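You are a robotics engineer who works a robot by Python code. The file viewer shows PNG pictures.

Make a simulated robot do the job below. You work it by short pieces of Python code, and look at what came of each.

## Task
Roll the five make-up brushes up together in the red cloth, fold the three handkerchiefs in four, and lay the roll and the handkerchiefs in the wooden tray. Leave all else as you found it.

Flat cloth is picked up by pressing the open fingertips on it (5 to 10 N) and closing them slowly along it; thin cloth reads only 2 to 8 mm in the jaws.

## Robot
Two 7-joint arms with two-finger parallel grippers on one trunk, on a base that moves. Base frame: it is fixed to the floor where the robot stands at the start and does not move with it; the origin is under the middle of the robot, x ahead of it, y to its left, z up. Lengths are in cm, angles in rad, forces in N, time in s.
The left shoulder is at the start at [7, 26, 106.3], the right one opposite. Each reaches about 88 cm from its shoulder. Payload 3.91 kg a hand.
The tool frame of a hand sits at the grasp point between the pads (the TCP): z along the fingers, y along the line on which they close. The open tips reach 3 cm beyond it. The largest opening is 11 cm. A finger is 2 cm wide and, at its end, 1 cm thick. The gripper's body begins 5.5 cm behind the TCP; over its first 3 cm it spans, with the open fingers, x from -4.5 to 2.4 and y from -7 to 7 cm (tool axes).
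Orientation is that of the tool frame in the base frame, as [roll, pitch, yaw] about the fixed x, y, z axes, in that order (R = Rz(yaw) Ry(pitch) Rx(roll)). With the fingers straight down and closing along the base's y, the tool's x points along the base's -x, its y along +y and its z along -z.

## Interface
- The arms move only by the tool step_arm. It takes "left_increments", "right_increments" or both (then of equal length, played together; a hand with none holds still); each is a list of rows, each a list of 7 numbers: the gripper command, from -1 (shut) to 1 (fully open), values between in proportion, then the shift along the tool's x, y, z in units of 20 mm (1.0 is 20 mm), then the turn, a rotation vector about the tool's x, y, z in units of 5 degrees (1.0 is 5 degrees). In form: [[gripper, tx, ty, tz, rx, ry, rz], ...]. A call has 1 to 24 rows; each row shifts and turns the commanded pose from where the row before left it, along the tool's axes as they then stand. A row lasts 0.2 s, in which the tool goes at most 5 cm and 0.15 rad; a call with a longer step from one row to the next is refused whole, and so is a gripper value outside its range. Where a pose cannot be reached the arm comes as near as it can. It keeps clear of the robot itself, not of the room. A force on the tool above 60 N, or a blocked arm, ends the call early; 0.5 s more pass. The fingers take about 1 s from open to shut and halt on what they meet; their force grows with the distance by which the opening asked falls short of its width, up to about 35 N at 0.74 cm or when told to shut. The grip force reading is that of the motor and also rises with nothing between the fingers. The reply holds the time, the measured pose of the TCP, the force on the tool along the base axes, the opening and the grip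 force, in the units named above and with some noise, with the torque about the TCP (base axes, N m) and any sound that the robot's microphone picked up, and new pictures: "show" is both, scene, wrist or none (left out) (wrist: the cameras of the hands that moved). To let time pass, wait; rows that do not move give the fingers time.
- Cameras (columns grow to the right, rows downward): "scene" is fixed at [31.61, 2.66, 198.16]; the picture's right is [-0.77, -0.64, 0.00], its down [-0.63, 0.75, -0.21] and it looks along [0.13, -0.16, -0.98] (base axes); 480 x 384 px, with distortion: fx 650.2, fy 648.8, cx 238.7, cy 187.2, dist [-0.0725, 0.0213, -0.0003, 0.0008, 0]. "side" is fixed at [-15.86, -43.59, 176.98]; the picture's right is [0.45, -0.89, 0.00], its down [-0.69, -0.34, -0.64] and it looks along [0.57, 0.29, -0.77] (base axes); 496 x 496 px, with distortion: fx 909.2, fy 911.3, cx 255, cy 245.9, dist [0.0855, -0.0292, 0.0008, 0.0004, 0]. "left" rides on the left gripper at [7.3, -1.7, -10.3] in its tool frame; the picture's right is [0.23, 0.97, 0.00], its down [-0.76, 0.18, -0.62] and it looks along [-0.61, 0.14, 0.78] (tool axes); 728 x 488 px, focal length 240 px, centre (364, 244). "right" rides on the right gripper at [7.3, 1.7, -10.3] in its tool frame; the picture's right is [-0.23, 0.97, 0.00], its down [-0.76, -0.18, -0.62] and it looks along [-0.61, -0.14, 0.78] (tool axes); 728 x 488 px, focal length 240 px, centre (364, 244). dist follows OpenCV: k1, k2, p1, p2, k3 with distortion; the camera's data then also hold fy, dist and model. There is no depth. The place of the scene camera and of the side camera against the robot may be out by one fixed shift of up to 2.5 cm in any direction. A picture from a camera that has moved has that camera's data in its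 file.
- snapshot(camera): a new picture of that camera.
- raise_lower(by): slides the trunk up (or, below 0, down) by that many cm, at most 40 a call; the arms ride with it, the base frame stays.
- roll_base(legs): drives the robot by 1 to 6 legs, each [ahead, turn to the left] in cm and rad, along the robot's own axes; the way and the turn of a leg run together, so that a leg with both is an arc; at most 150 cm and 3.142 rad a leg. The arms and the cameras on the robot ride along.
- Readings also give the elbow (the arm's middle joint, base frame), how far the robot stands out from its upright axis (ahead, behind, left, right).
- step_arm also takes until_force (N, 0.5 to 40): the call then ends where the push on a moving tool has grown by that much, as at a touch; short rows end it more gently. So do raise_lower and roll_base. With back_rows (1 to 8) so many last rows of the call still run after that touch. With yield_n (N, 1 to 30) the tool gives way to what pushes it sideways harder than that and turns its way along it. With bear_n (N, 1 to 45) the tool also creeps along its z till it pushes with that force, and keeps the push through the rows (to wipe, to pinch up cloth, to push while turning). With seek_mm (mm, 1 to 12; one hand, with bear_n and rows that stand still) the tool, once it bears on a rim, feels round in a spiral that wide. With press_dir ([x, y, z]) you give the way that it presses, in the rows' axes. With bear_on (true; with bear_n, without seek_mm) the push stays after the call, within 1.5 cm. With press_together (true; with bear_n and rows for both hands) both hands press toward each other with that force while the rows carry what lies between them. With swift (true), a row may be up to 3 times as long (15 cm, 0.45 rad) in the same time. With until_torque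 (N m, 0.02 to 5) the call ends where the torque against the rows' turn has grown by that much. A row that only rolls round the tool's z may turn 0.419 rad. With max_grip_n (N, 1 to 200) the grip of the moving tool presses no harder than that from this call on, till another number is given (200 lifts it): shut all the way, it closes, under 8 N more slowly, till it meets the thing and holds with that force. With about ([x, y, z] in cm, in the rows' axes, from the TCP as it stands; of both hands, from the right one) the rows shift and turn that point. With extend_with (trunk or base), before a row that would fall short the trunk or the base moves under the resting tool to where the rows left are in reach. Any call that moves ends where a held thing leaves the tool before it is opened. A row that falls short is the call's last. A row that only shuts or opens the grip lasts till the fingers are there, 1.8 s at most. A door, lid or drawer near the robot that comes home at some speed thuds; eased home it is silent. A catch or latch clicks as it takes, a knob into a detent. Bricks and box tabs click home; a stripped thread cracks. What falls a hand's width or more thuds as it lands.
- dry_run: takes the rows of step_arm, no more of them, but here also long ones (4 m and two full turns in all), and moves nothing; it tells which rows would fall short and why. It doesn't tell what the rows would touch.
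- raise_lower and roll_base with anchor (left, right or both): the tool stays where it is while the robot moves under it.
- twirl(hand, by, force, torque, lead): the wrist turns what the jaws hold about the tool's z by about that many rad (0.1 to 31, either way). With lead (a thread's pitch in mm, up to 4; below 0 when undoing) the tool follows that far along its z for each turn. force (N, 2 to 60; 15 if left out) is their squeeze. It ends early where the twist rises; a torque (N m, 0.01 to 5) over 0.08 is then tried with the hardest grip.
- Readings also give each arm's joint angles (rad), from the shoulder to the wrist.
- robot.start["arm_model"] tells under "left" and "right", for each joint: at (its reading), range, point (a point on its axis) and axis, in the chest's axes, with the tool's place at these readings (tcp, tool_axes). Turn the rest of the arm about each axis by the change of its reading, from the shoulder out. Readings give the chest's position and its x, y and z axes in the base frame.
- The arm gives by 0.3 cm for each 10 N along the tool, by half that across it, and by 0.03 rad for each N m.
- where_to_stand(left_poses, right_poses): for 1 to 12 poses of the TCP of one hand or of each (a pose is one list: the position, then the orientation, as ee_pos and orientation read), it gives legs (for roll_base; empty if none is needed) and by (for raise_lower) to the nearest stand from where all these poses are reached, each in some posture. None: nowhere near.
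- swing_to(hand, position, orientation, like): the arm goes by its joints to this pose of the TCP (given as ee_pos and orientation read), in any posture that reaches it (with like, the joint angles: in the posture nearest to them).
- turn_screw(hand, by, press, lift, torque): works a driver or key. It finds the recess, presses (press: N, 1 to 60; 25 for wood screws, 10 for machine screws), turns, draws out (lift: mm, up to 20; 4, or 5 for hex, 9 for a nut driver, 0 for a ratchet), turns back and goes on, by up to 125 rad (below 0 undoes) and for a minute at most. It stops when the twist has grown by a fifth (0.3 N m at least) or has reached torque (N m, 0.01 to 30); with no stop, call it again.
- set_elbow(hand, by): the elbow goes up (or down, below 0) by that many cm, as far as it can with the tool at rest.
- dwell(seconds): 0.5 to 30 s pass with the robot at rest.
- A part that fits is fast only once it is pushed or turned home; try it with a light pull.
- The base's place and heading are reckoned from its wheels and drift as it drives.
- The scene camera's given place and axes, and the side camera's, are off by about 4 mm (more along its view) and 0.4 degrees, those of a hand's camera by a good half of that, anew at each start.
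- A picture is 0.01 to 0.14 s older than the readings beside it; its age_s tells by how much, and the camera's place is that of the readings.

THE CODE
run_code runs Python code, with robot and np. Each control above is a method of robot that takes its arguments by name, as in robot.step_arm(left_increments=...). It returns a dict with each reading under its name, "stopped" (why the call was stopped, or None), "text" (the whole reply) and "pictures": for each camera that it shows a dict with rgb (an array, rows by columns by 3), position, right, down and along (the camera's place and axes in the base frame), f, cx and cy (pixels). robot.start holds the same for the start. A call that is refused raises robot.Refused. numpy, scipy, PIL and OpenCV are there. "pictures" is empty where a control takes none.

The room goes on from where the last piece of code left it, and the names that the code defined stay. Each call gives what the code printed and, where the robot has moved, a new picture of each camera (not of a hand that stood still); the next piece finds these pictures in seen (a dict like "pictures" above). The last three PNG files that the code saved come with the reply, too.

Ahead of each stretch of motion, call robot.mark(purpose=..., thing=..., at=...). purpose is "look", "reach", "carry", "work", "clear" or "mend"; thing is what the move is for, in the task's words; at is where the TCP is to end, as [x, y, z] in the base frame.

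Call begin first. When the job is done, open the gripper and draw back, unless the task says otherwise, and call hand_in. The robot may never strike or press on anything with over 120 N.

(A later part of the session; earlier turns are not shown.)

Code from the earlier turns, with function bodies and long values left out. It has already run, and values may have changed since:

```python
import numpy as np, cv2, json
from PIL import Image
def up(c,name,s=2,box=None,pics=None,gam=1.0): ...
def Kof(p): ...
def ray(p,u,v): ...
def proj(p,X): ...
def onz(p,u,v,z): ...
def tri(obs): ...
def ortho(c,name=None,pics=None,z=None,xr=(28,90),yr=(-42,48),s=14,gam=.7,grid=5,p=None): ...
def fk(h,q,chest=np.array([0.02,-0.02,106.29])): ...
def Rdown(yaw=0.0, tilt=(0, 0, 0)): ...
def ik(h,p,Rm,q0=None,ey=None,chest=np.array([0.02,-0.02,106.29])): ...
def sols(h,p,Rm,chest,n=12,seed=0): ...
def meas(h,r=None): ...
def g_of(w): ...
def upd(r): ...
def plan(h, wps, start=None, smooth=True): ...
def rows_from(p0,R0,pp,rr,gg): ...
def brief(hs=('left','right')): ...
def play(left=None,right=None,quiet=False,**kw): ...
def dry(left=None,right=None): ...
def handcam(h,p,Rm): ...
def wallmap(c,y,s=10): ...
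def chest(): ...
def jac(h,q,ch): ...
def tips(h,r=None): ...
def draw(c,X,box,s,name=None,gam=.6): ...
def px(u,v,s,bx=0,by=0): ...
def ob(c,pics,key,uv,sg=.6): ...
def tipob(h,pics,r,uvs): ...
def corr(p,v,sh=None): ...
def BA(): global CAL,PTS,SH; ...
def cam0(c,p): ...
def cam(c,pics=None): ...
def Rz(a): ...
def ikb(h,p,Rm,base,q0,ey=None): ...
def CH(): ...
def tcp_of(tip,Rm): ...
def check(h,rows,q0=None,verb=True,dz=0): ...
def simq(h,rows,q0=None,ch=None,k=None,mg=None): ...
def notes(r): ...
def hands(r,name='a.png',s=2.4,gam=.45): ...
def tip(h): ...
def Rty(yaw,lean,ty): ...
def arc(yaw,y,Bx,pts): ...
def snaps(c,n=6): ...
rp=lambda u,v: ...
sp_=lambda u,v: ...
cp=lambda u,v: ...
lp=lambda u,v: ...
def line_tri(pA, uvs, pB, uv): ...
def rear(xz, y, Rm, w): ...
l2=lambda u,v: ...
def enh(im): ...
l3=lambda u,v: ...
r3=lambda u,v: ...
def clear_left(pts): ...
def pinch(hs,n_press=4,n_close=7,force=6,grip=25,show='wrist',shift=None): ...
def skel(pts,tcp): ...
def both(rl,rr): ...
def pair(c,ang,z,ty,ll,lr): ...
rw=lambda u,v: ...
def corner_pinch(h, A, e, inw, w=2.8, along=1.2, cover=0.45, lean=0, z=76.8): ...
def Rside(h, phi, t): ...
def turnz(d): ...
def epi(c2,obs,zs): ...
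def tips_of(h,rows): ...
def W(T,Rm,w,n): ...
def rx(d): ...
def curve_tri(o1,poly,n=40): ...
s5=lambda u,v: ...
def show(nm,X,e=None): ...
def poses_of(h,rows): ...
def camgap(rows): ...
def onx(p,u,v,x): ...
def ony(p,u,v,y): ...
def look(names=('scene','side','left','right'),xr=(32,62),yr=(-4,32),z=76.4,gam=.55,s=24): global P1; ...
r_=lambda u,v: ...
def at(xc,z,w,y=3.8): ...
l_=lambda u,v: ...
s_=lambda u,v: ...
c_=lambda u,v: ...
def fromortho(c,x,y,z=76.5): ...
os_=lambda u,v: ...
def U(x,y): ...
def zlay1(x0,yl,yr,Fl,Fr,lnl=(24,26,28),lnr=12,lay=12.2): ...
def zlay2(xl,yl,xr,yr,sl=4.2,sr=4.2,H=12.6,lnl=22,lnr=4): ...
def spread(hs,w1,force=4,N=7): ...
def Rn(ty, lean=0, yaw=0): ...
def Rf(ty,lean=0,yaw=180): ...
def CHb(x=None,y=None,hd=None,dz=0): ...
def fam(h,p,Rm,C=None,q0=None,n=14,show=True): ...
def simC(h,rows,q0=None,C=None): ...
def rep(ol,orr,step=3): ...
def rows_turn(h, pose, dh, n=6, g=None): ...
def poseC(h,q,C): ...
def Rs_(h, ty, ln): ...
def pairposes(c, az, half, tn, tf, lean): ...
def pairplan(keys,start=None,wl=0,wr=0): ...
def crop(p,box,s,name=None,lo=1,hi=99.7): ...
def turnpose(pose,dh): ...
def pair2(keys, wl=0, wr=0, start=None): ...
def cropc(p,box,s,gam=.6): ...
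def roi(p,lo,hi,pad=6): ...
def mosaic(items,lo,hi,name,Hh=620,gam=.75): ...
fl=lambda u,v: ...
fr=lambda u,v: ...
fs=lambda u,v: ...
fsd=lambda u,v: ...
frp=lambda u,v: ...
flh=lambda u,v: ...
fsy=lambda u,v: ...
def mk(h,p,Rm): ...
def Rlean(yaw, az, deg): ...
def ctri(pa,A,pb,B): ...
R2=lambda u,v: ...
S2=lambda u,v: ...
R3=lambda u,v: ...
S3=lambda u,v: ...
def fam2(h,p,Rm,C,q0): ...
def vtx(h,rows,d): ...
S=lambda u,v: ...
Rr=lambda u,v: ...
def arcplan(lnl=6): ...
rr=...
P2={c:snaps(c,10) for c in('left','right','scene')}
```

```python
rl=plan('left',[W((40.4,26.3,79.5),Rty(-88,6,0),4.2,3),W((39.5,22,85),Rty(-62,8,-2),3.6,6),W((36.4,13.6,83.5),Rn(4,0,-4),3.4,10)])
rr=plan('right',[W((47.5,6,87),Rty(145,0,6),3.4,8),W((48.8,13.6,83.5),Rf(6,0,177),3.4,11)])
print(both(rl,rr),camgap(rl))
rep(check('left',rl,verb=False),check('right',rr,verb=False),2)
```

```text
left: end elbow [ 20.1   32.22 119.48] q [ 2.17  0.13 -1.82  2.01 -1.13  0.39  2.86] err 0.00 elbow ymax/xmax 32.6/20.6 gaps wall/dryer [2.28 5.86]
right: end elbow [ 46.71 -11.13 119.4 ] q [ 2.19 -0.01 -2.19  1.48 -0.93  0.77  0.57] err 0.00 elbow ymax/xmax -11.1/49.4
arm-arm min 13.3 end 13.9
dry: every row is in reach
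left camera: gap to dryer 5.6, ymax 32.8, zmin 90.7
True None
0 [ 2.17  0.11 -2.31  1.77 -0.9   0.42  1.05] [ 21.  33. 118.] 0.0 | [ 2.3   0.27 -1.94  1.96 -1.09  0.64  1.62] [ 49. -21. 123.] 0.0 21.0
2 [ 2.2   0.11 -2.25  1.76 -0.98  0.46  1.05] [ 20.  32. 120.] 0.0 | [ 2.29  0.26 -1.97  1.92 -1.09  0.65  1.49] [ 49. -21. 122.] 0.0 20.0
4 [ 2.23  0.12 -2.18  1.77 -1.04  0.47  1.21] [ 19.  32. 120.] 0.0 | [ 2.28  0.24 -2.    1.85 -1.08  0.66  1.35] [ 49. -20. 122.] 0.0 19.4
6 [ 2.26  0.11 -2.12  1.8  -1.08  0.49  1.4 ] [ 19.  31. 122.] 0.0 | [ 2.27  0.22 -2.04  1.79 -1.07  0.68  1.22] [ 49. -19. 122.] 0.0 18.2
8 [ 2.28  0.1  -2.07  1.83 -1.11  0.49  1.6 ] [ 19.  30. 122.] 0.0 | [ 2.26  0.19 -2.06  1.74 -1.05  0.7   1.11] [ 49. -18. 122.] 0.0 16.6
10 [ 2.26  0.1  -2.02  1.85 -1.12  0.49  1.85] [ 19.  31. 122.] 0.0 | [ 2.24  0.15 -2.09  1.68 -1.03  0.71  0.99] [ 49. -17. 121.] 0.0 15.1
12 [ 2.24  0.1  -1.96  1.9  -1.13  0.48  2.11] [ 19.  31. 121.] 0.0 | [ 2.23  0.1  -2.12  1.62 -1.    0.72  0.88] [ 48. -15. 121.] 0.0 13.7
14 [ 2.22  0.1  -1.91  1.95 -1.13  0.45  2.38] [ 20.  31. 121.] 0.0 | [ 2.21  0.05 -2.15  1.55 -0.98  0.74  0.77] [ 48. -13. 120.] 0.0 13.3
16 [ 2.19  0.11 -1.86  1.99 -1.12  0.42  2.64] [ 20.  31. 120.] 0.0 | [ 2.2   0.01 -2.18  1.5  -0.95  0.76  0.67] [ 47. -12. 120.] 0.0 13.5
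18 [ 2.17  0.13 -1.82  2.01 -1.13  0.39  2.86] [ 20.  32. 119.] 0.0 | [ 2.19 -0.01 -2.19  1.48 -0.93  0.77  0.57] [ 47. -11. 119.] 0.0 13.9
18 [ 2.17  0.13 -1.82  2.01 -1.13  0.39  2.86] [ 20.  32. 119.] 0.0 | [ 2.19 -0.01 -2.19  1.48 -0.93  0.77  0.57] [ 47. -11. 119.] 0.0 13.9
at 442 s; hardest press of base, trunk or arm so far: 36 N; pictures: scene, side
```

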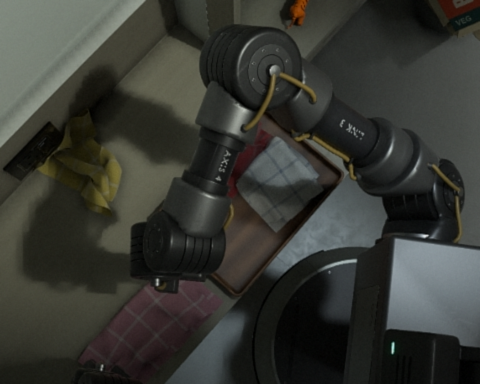

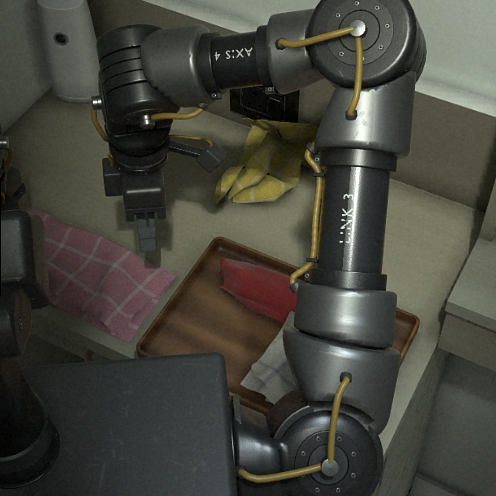

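```python
rl=plan('left',[W((40.4,26.3,79.5),Rty(-88,6,0),4.2,3),W((39.0,22,85),Rty(-58,9,-2),3.6,5),W((36.4,16.3,84.5),Rn(4,-5,-14),3.4,7),W((36.4,13.6,83.0),Rn(4,0,-4),3.4,5)])
rr=plan('right',[W((49,5,87),Rty(160,0,7),3.4,8),W((50,9,85.5),Rf(7,0,177),3.4,6),W((48.8,13.6,83.0),Rf(6,0,177),3.4,6)])
ok=both(rl,rr);ol=check('left',rl,verb=False);print(max(o[1][3][1] for o in ol))
if ok and max(o[1][3][1] for o in ol)<33.2:
    robot.mark(purpose='reach',thing='pink handkerchief',at=[36.3,13.4,79.5])
    r=play(rl,rr,show='none')
    look(xr=(32,53),yr=(0,29),s=28,z=76.5)
```

```text
left: end elbow [ 20.37  32.35 119.02] q [ 2.15  0.12 -1.82  2.02 -1.14  0.38  2.87] err 0.00 elbow ymax/xmax 32.6/20.6 gaps wall/dryer [2.28 5.94]
right: end elbow [ 47.17 -11.08 118.78] q [ 2.17 -0.   -2.17  1.48 -0.96  0.74  0.55] err 0.00 elbow ymax/xmax -11.1/49.6
arm-arm min 14.0 end 14.0
dry: every row is in reach
32.62310990140374
left pos [36.19 13.65 85.77] F [0.7 0.6 0.2] w 3.56 gf 0.0 elb [ 20.5  32.4 118.9] q [ 2.15  0.12 -1.83  2.01 -1.13  0.39  2.86]
right pos [49.12 13.55 86.  ] F [-0.1 -0.1 -0.2] w 3.27 gf 0.0 elb [ 47.2 -11.1 118.8] q [ 2.17 -0.   -2.17  1.49 -0.96  0.74  0.56]
at 447 s; hardest press of base, trunk or arm so far: 36 N; pictures: scene, right, left, side, g1.png, g2.png, g3.png
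```

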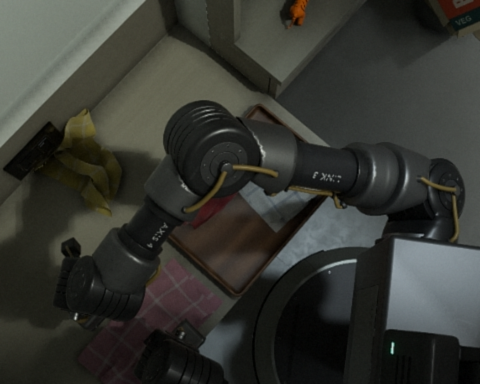

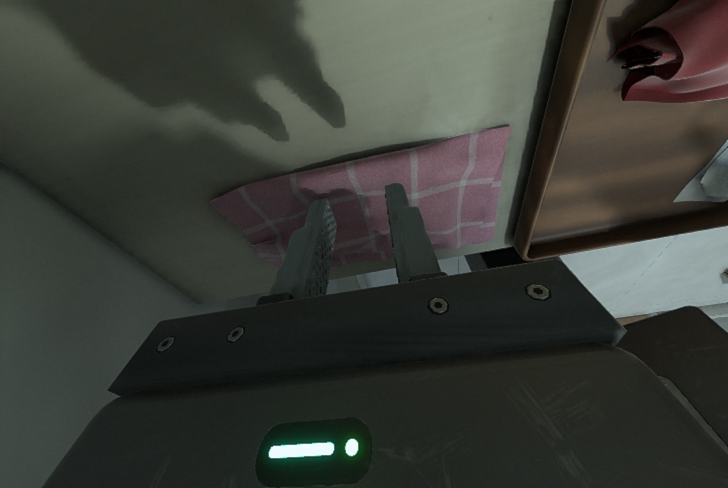

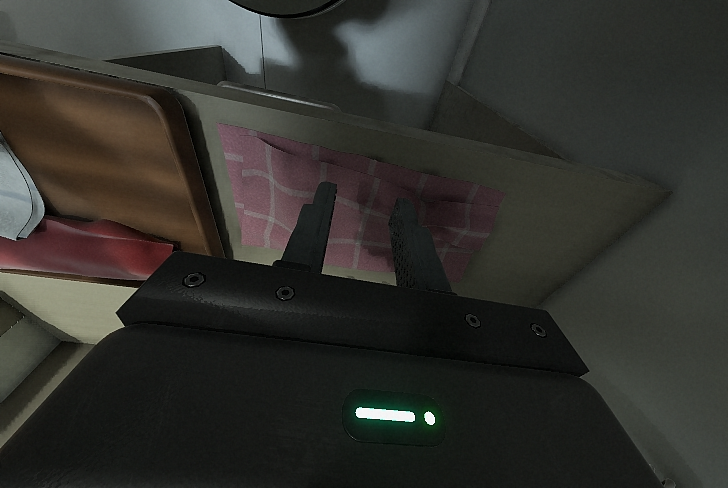

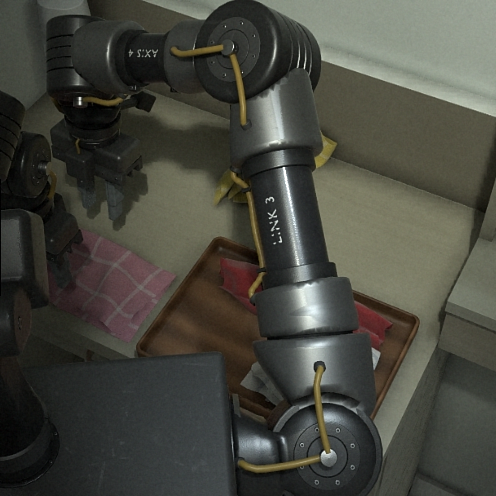

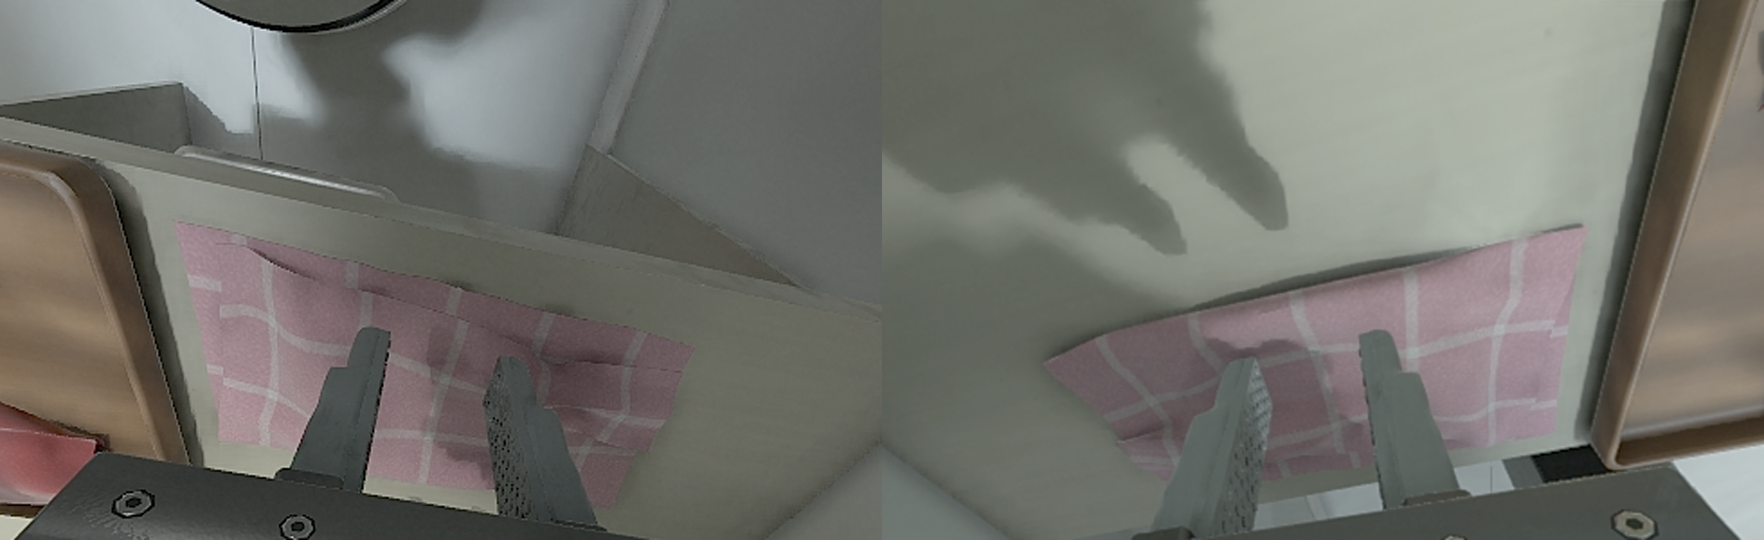

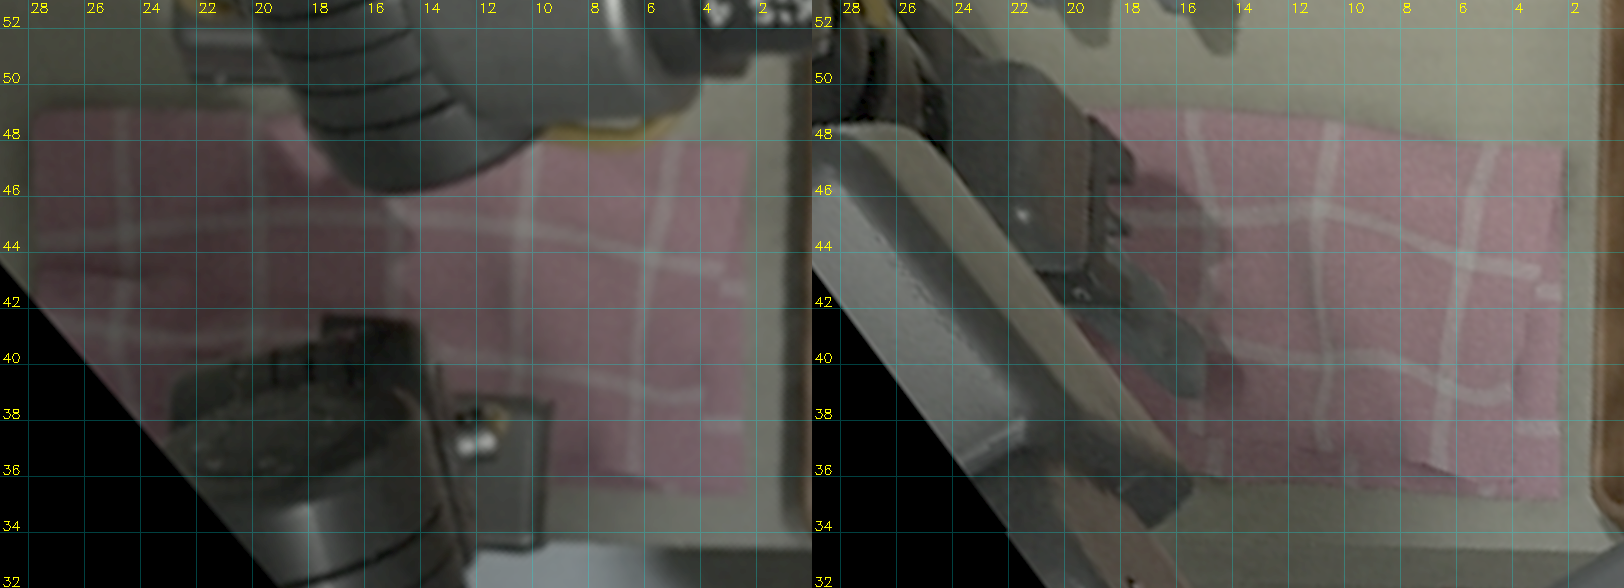

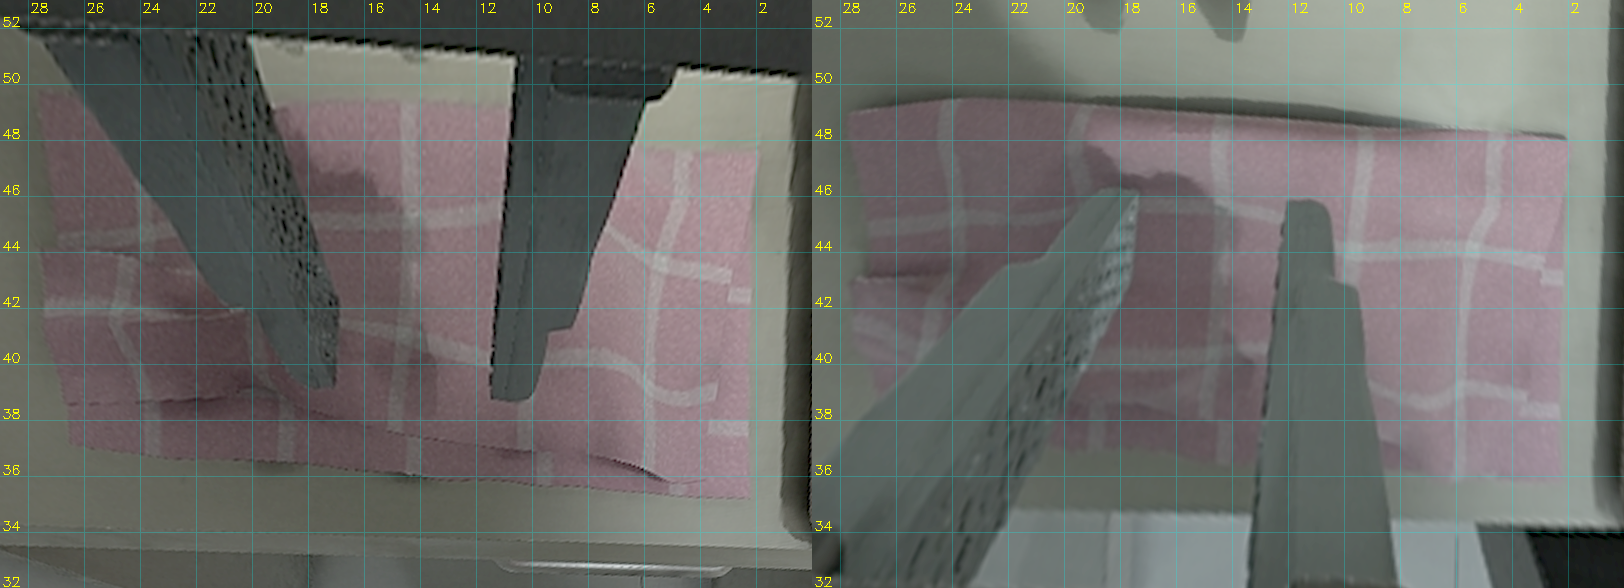

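```python
rl=plan('left',[W((35.9,13.3,76.95),Rn(4,0,-4),3.4,5)])
rr=plan('right',[W((48.9,13.5,76.95),Rf(6,0,176.5),3.6,5)])
ok=both(rl,rr)
if ok:
    r=play(rl,rr,show='none');print(tip('left'),tip('right'))
    P3={c:snaps(c,6) for c in('left','right')}
    Image.fromarray(np.hstack([ortho(c,None,P3,z=76.4,xr=(32,53),yr=(5,23),s=40,grid=1,gam=.5) for c in('left','right')])).save('g1.png')
```

```text
left: end elbow [ 23.04  33.16 114.12] q [ 2.01  0.11 -1.84  2.05 -1.16  0.22  2.9 ] err 0.00 elbow ymax/xmax 33.2/23.0 gaps wall/dryer [ 1.74 11.7 ]
right: end elbow [ 49.09 -10.17 115.04] q [ 2.06  0.   -2.18  1.51 -0.93  0.62  0.59] err 0.00 elbow ymax/xmax -10.2/49.1
arm-arm min 14.1 end 14.8
dry: every row is in reach
left pos [35.72 13.24 79.96] F [ 0.2  0.2 -0.3] w 3.56 gf 0.0 elb [ 22.9  32.7 115.1] q [ 2.04  0.1  -1.88  2.06 -1.11  0.22  2.91]
right pos [49.23 13.55 79.89] F [-0.3 -0.1 -0.3] w 3.56 gf 0.0 elb [ 49.  -10.1 115.2] q [ 2.06 -0.   -2.2   1.5  -0.9   0.63  0.59]
[35.94 13.23 76.97] [48.89 13.55 76.91]
at 448 s; hardest press of base, trunk or arm so far: 36 N; pictures: scene, right, left, side, g1.png
```

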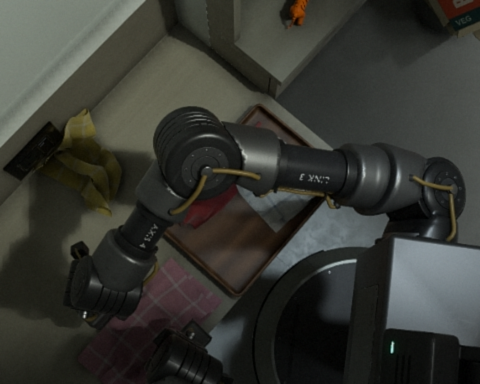

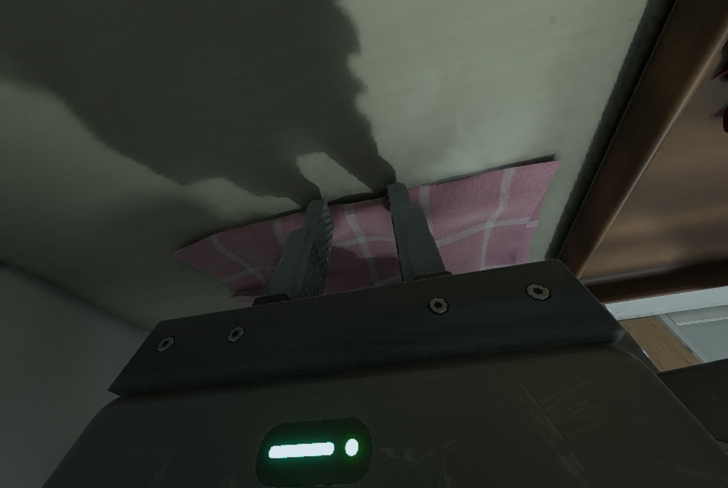

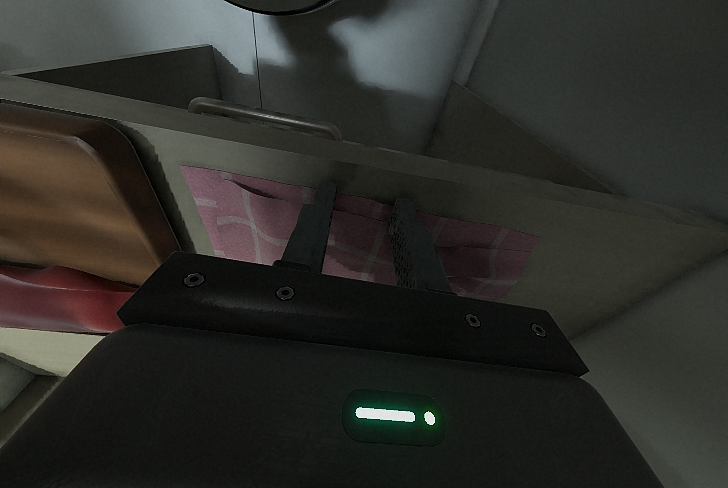

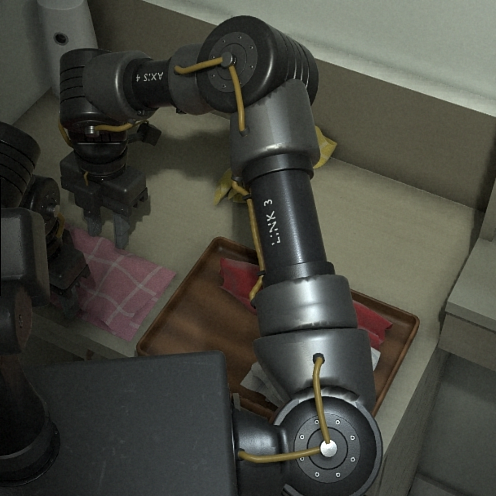

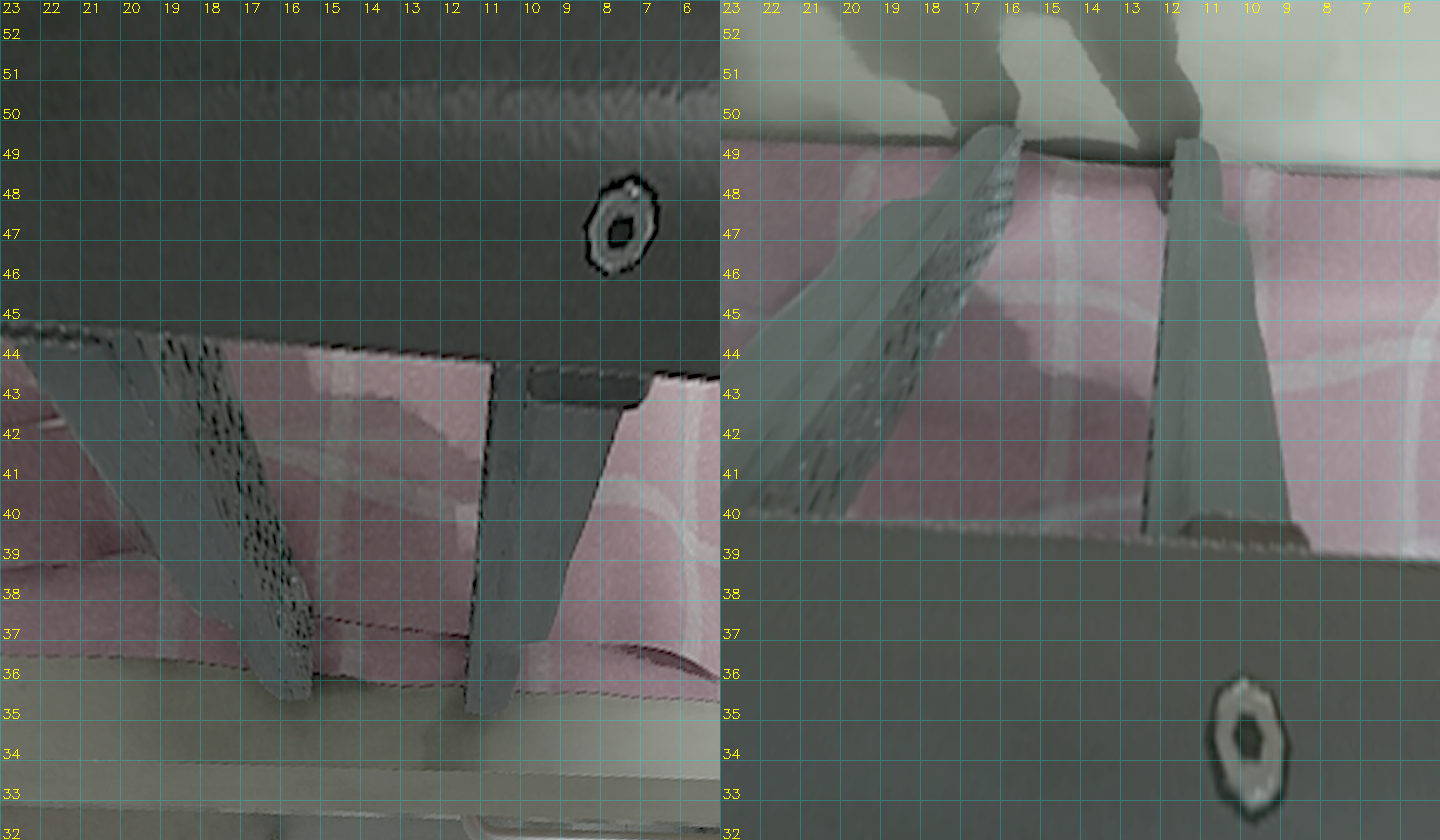

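```python
r=pinch(['left','right'],n_press=3,n_close=8,force=7,grip=30)
P3={c:snaps(c,6) for c in('left','right','side')}
Image.fromarray(np.hstack([cropc(cam('left',P3),(170,140,560,310),2.2,.5),cropc(cam('right',P3),(170,140,560,310),2.2,.5)])).save('g1.png')
Image.fromarray(cropc(cam('side',P3),(20,200,190,350),6,.55)).save('g2.png')
```

```text
left pos [35.8  13.22 79.1 ] F [0.3 1.  6.6] w 0.17 gf 31.0 elb [ 23.4  32.5 114.4] q [ 2.02  0.09 -1.89  2.06 -1.11  0.19  2.91]
right pos [49.07 13.55 79.08] F [0.3 0.3 7.3] w 0.0 gf 27.3 elb [ 49.2  -9.9 114.5] q [ 2.04 -0.01 -2.2   1.5  -0.91  0.61  0.6 ]
Traceback (most recent call last):
  File "code215", line 3, in <module>
    Image.fromarray(np.hstack([cropc(cam('left',P3),(170,140,560,310),2.2,.5),cropc(cam('right',P3),(170,140,560,310),2.2,.5)])).save('g1.png')
                               ~~~~~^^^^^^^^^^^^^^^^^^^^^^^^^^^^^^^^^^^^^^^^^
  File "code170", line 4, in cropc
    return np.array(Image.fromarray((im*255).astype(np.uint8)).resize(((box[2]-box[0])*s,(box[3]-box[1])*s),Image.BICUBIC))
                    ~~~~~~~~~~~~~~~~~~~~~~~~~~~~~~~~~~~~~~~~~~~~~~~~~^^^^^^^^^^^^^^^^^^^^^^^^^^^^^^^^^^^^^^^^^^^^^^^^^^^^^
TypeError: 'float' object cannot be interpreted as an integer
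at 456 s; hardest press of base, trunk or arm so far: 36 N; pictures: scene, right, left, side
```

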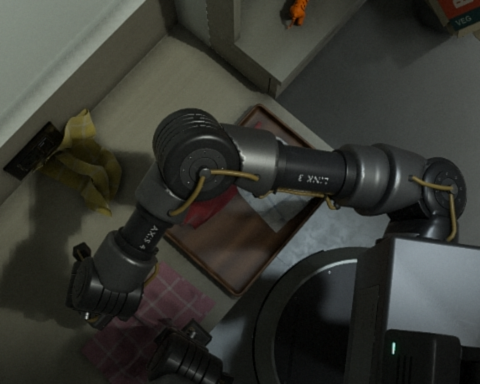

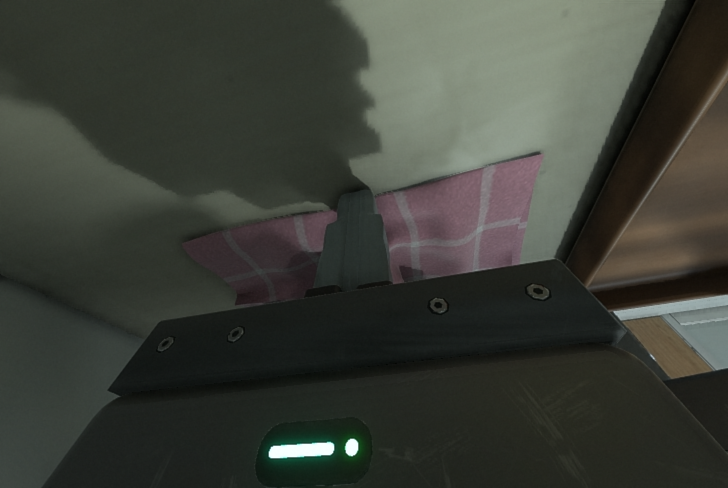

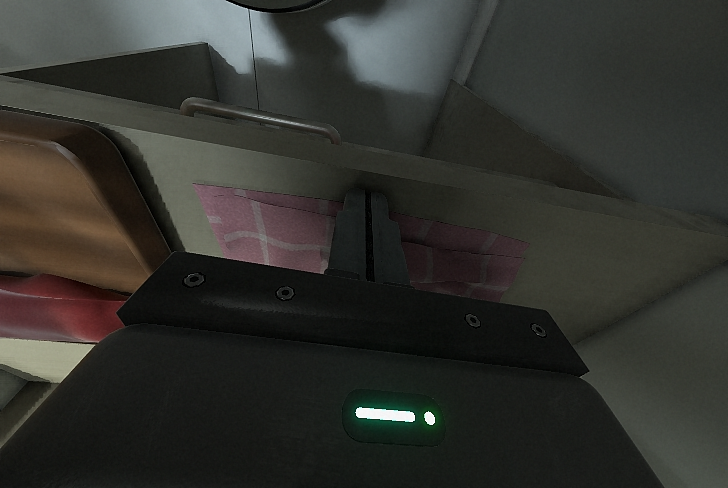

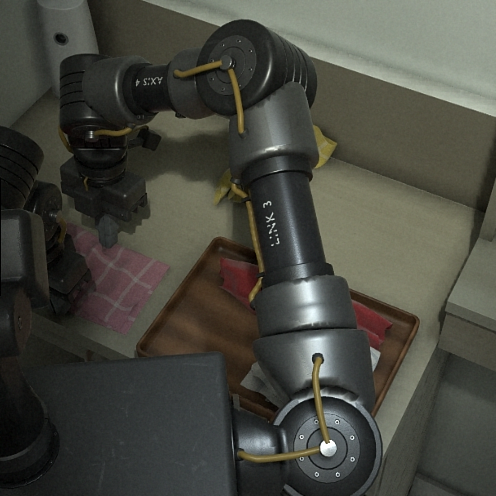

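```python
P3={c:snaps(c,10) for c in('left','right','side','scene')}
Image.fromarray(np.vstack([cropc(cam('left',P3),(170,160,560,310),4,.5),cropc(cam('right',P3),(170,140,560,310),4,.5)])).save('g1.png')
Image.fromarray(cropc(cam('side',P3),(30,200,190,350),7,.55)).save('g2.png')
Image.fromarray(np.hstack([ortho(c,None,P3,z=76.4,xr=(32,53),yr=(1,28),s=28,grid=1,gam=.5) for c in('left','right')])).save('g3.png')
```

```text
at 456 s; hardest press of base, trunk or arm so far: 36 N; pictures: g1.png, g2.png, g3.png
```

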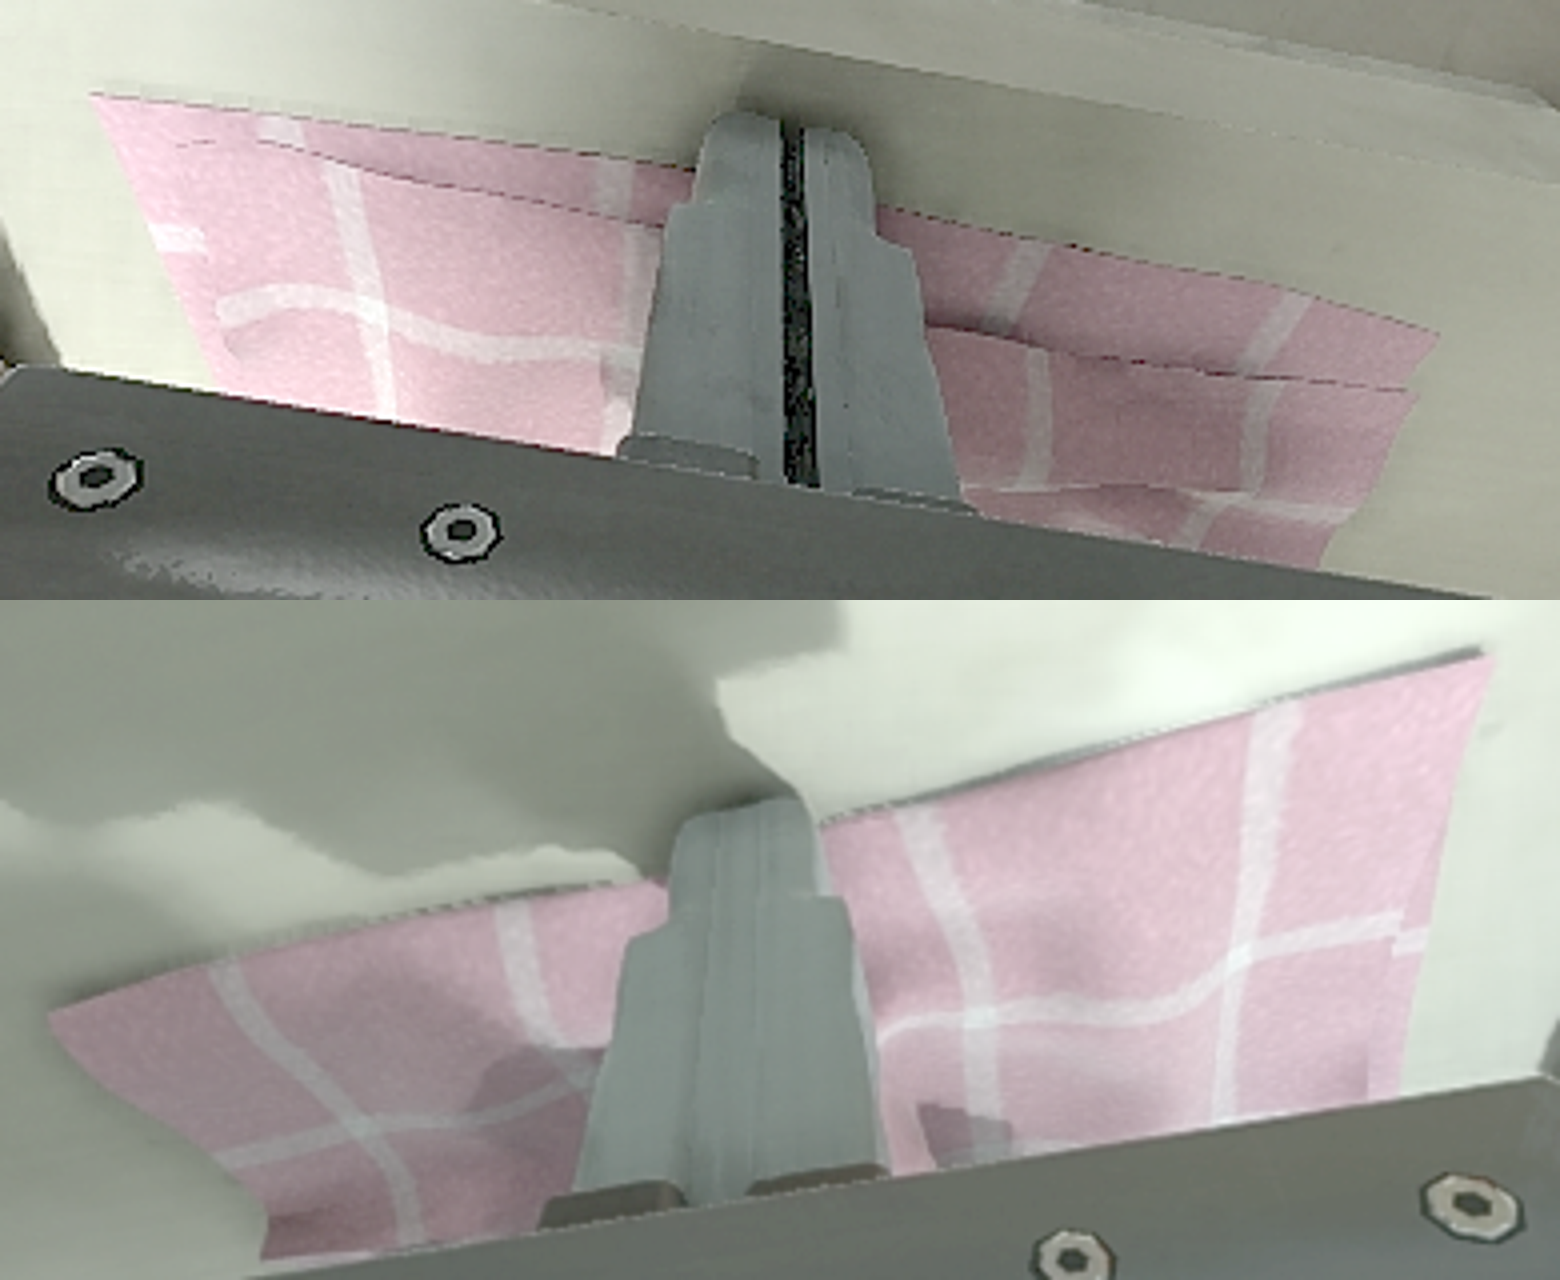

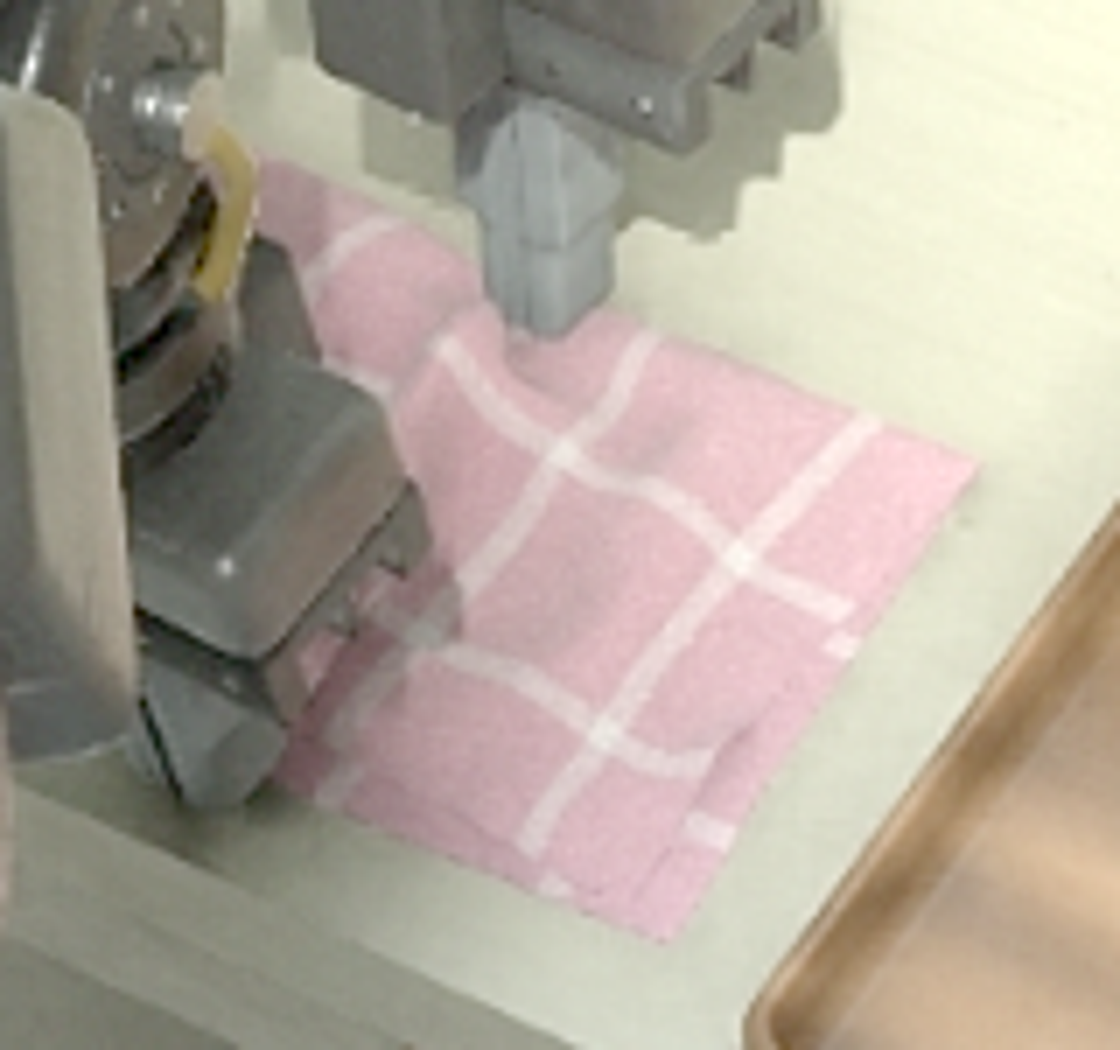

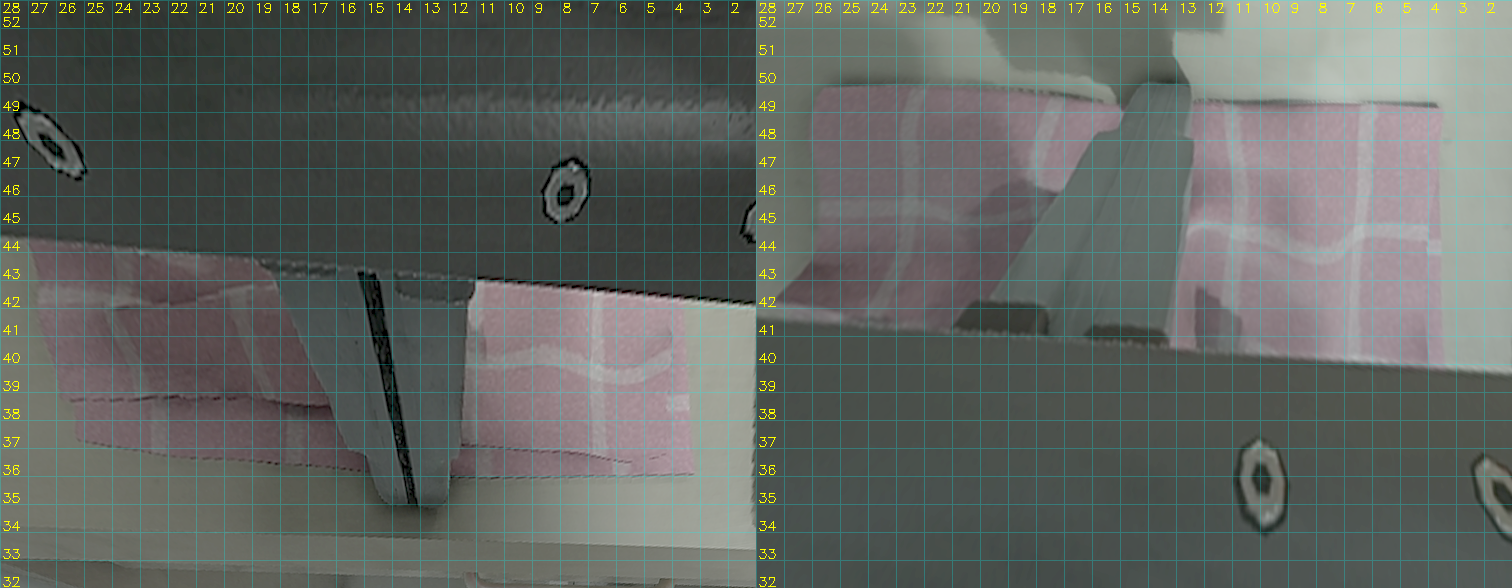

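```python
ps=cam('side',P3)
p,Rm=meas('right');T=tip('right');print(T)
im=cropc(ps,(70,215,140,275),16,.55);img=Image.fromarray(im);from PIL import ImageDraw;d=ImageDraw.Draw(img)
def mk(P,col,t=''):
    u,v=np.ravel(proj(ps,np.array(P,float)))[:2];x=(u+.5-70)*16;y=(v+.5-215)*16;d.ellipse([x-4,y-4,x+4,y+4],fill=col);d.text((x+5,y),t,fill=col)
for sx in(-1,1):
    for sy in(-1,0,1): mk(T+Rm[:,0]*sx+Rm[:,1]*sy,'blue')
for x in(44,45,46,47,48):
    for z in(76.3,77.3,78.3): mk((x,13.5,z),'red','%d,%.0f'%(x,z-76.3))
img.save('g1.png')
Image.fromarray(ortho('scene',None,P3,z=77.5,xr=(33,53),yr=(1,28),s=36,grid=1,gam=.45)).save('g2.png')
```

```text
[48.73 13.55 76.1 ]
at 456 s; hardest press of base, trunk or arm so far: 36 N; pictures: g1.png, g2.png
```

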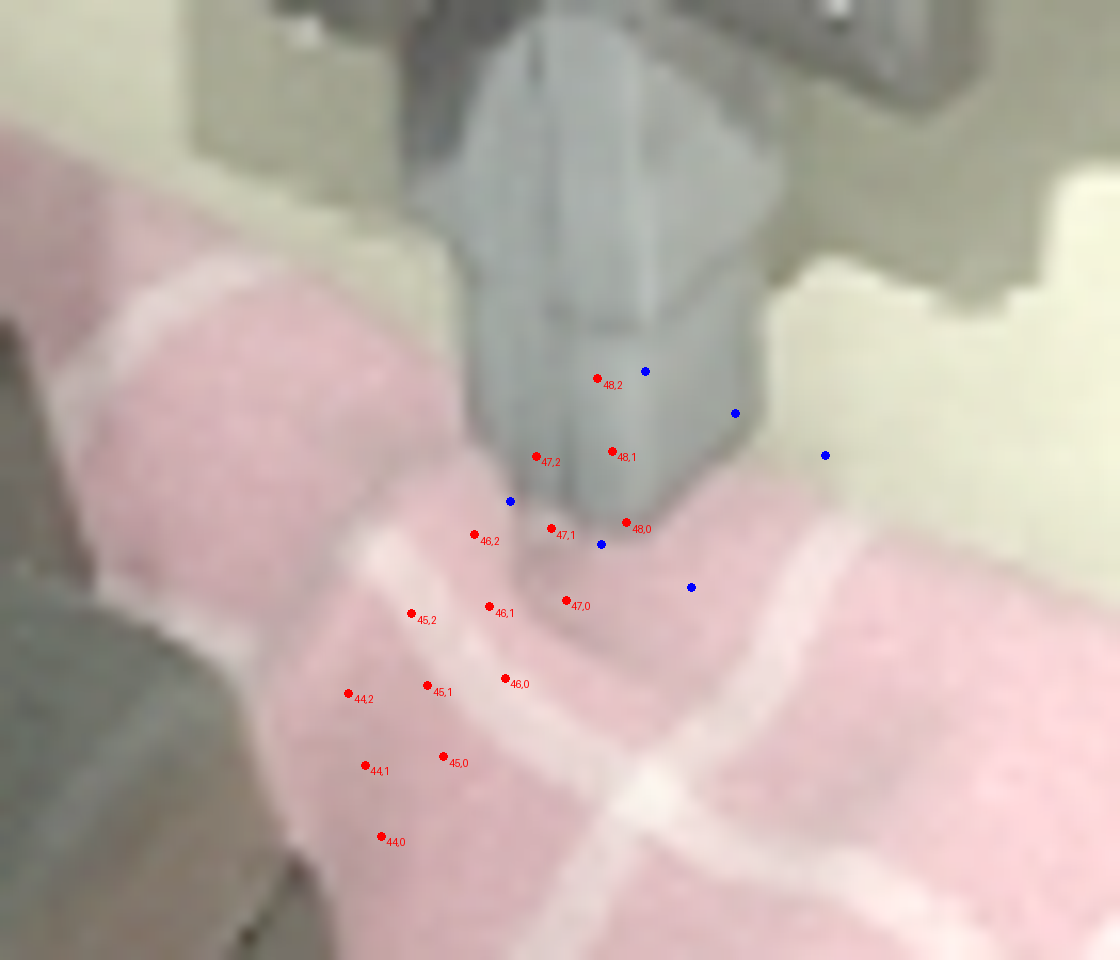

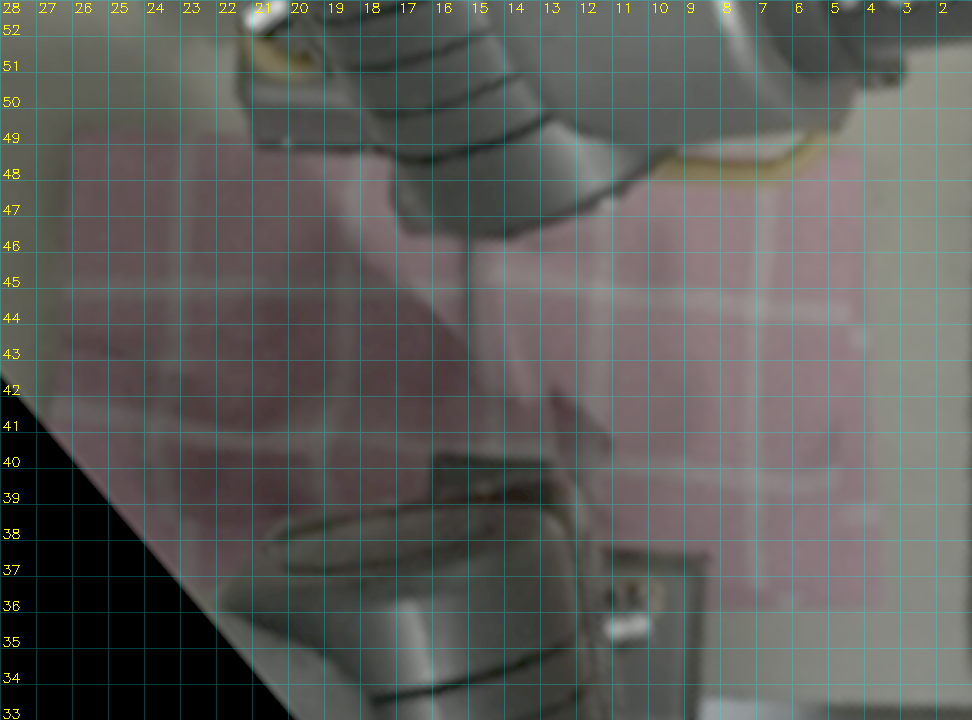

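```python
pc=cam('scene',P3);pr=cam('right',P3)
def sp(x,y): return (70+x/16-.5,215+y/16-.5)
def sc(x,y,z=77.5): return tuple(np.ravel(proj(pc,np.array([x,y,z],float)))[:2])
print('cross',tri([(ps,*sp(650,792)),(pc,*sc(45.05,11.4))]))
print('cross r',onz(pr,170+980/4-.5,140+(1018-600)/4-.5,76.5), tri([(ps,*sp(650,792)),(pr,170+980/4-.5,140+(1018-600)/4-.5)]))
for y in(14.3,14.6,14.9): print('top',tri([(ps,*sp(375,540)),(pc,*sc(45.6,y))]))
Image.fromarray(cropc(pc,(100,280,180,360),12,.45)).save('g1.png')
Image.fromarray(ortho('scene',None,P3,z=77.5,xr=(39,50),yr=(8,21),s=70,grid=1,gam=.6)).save('g2.png')
```

```text
cross (array([45.16, 11.43, 76.73]), [0.04, 0.04])
cross r [44.81 10.79 76.5 ] (array([45.1 , 11.02, 76.92]), [0.26, 0.26])
top (array([45.5 , 14.21, 78.36]), [0.01, 0.01])
top (array([45.61, 14.46, 78.07]), [0.12, 0.12])
top (array([45.72, 14.71, 77.77]), [0.23, 0.23])
at 456 s; hardest press of base, trunk or arm so far: 36 N; pictures: g1.png, g2.png
```

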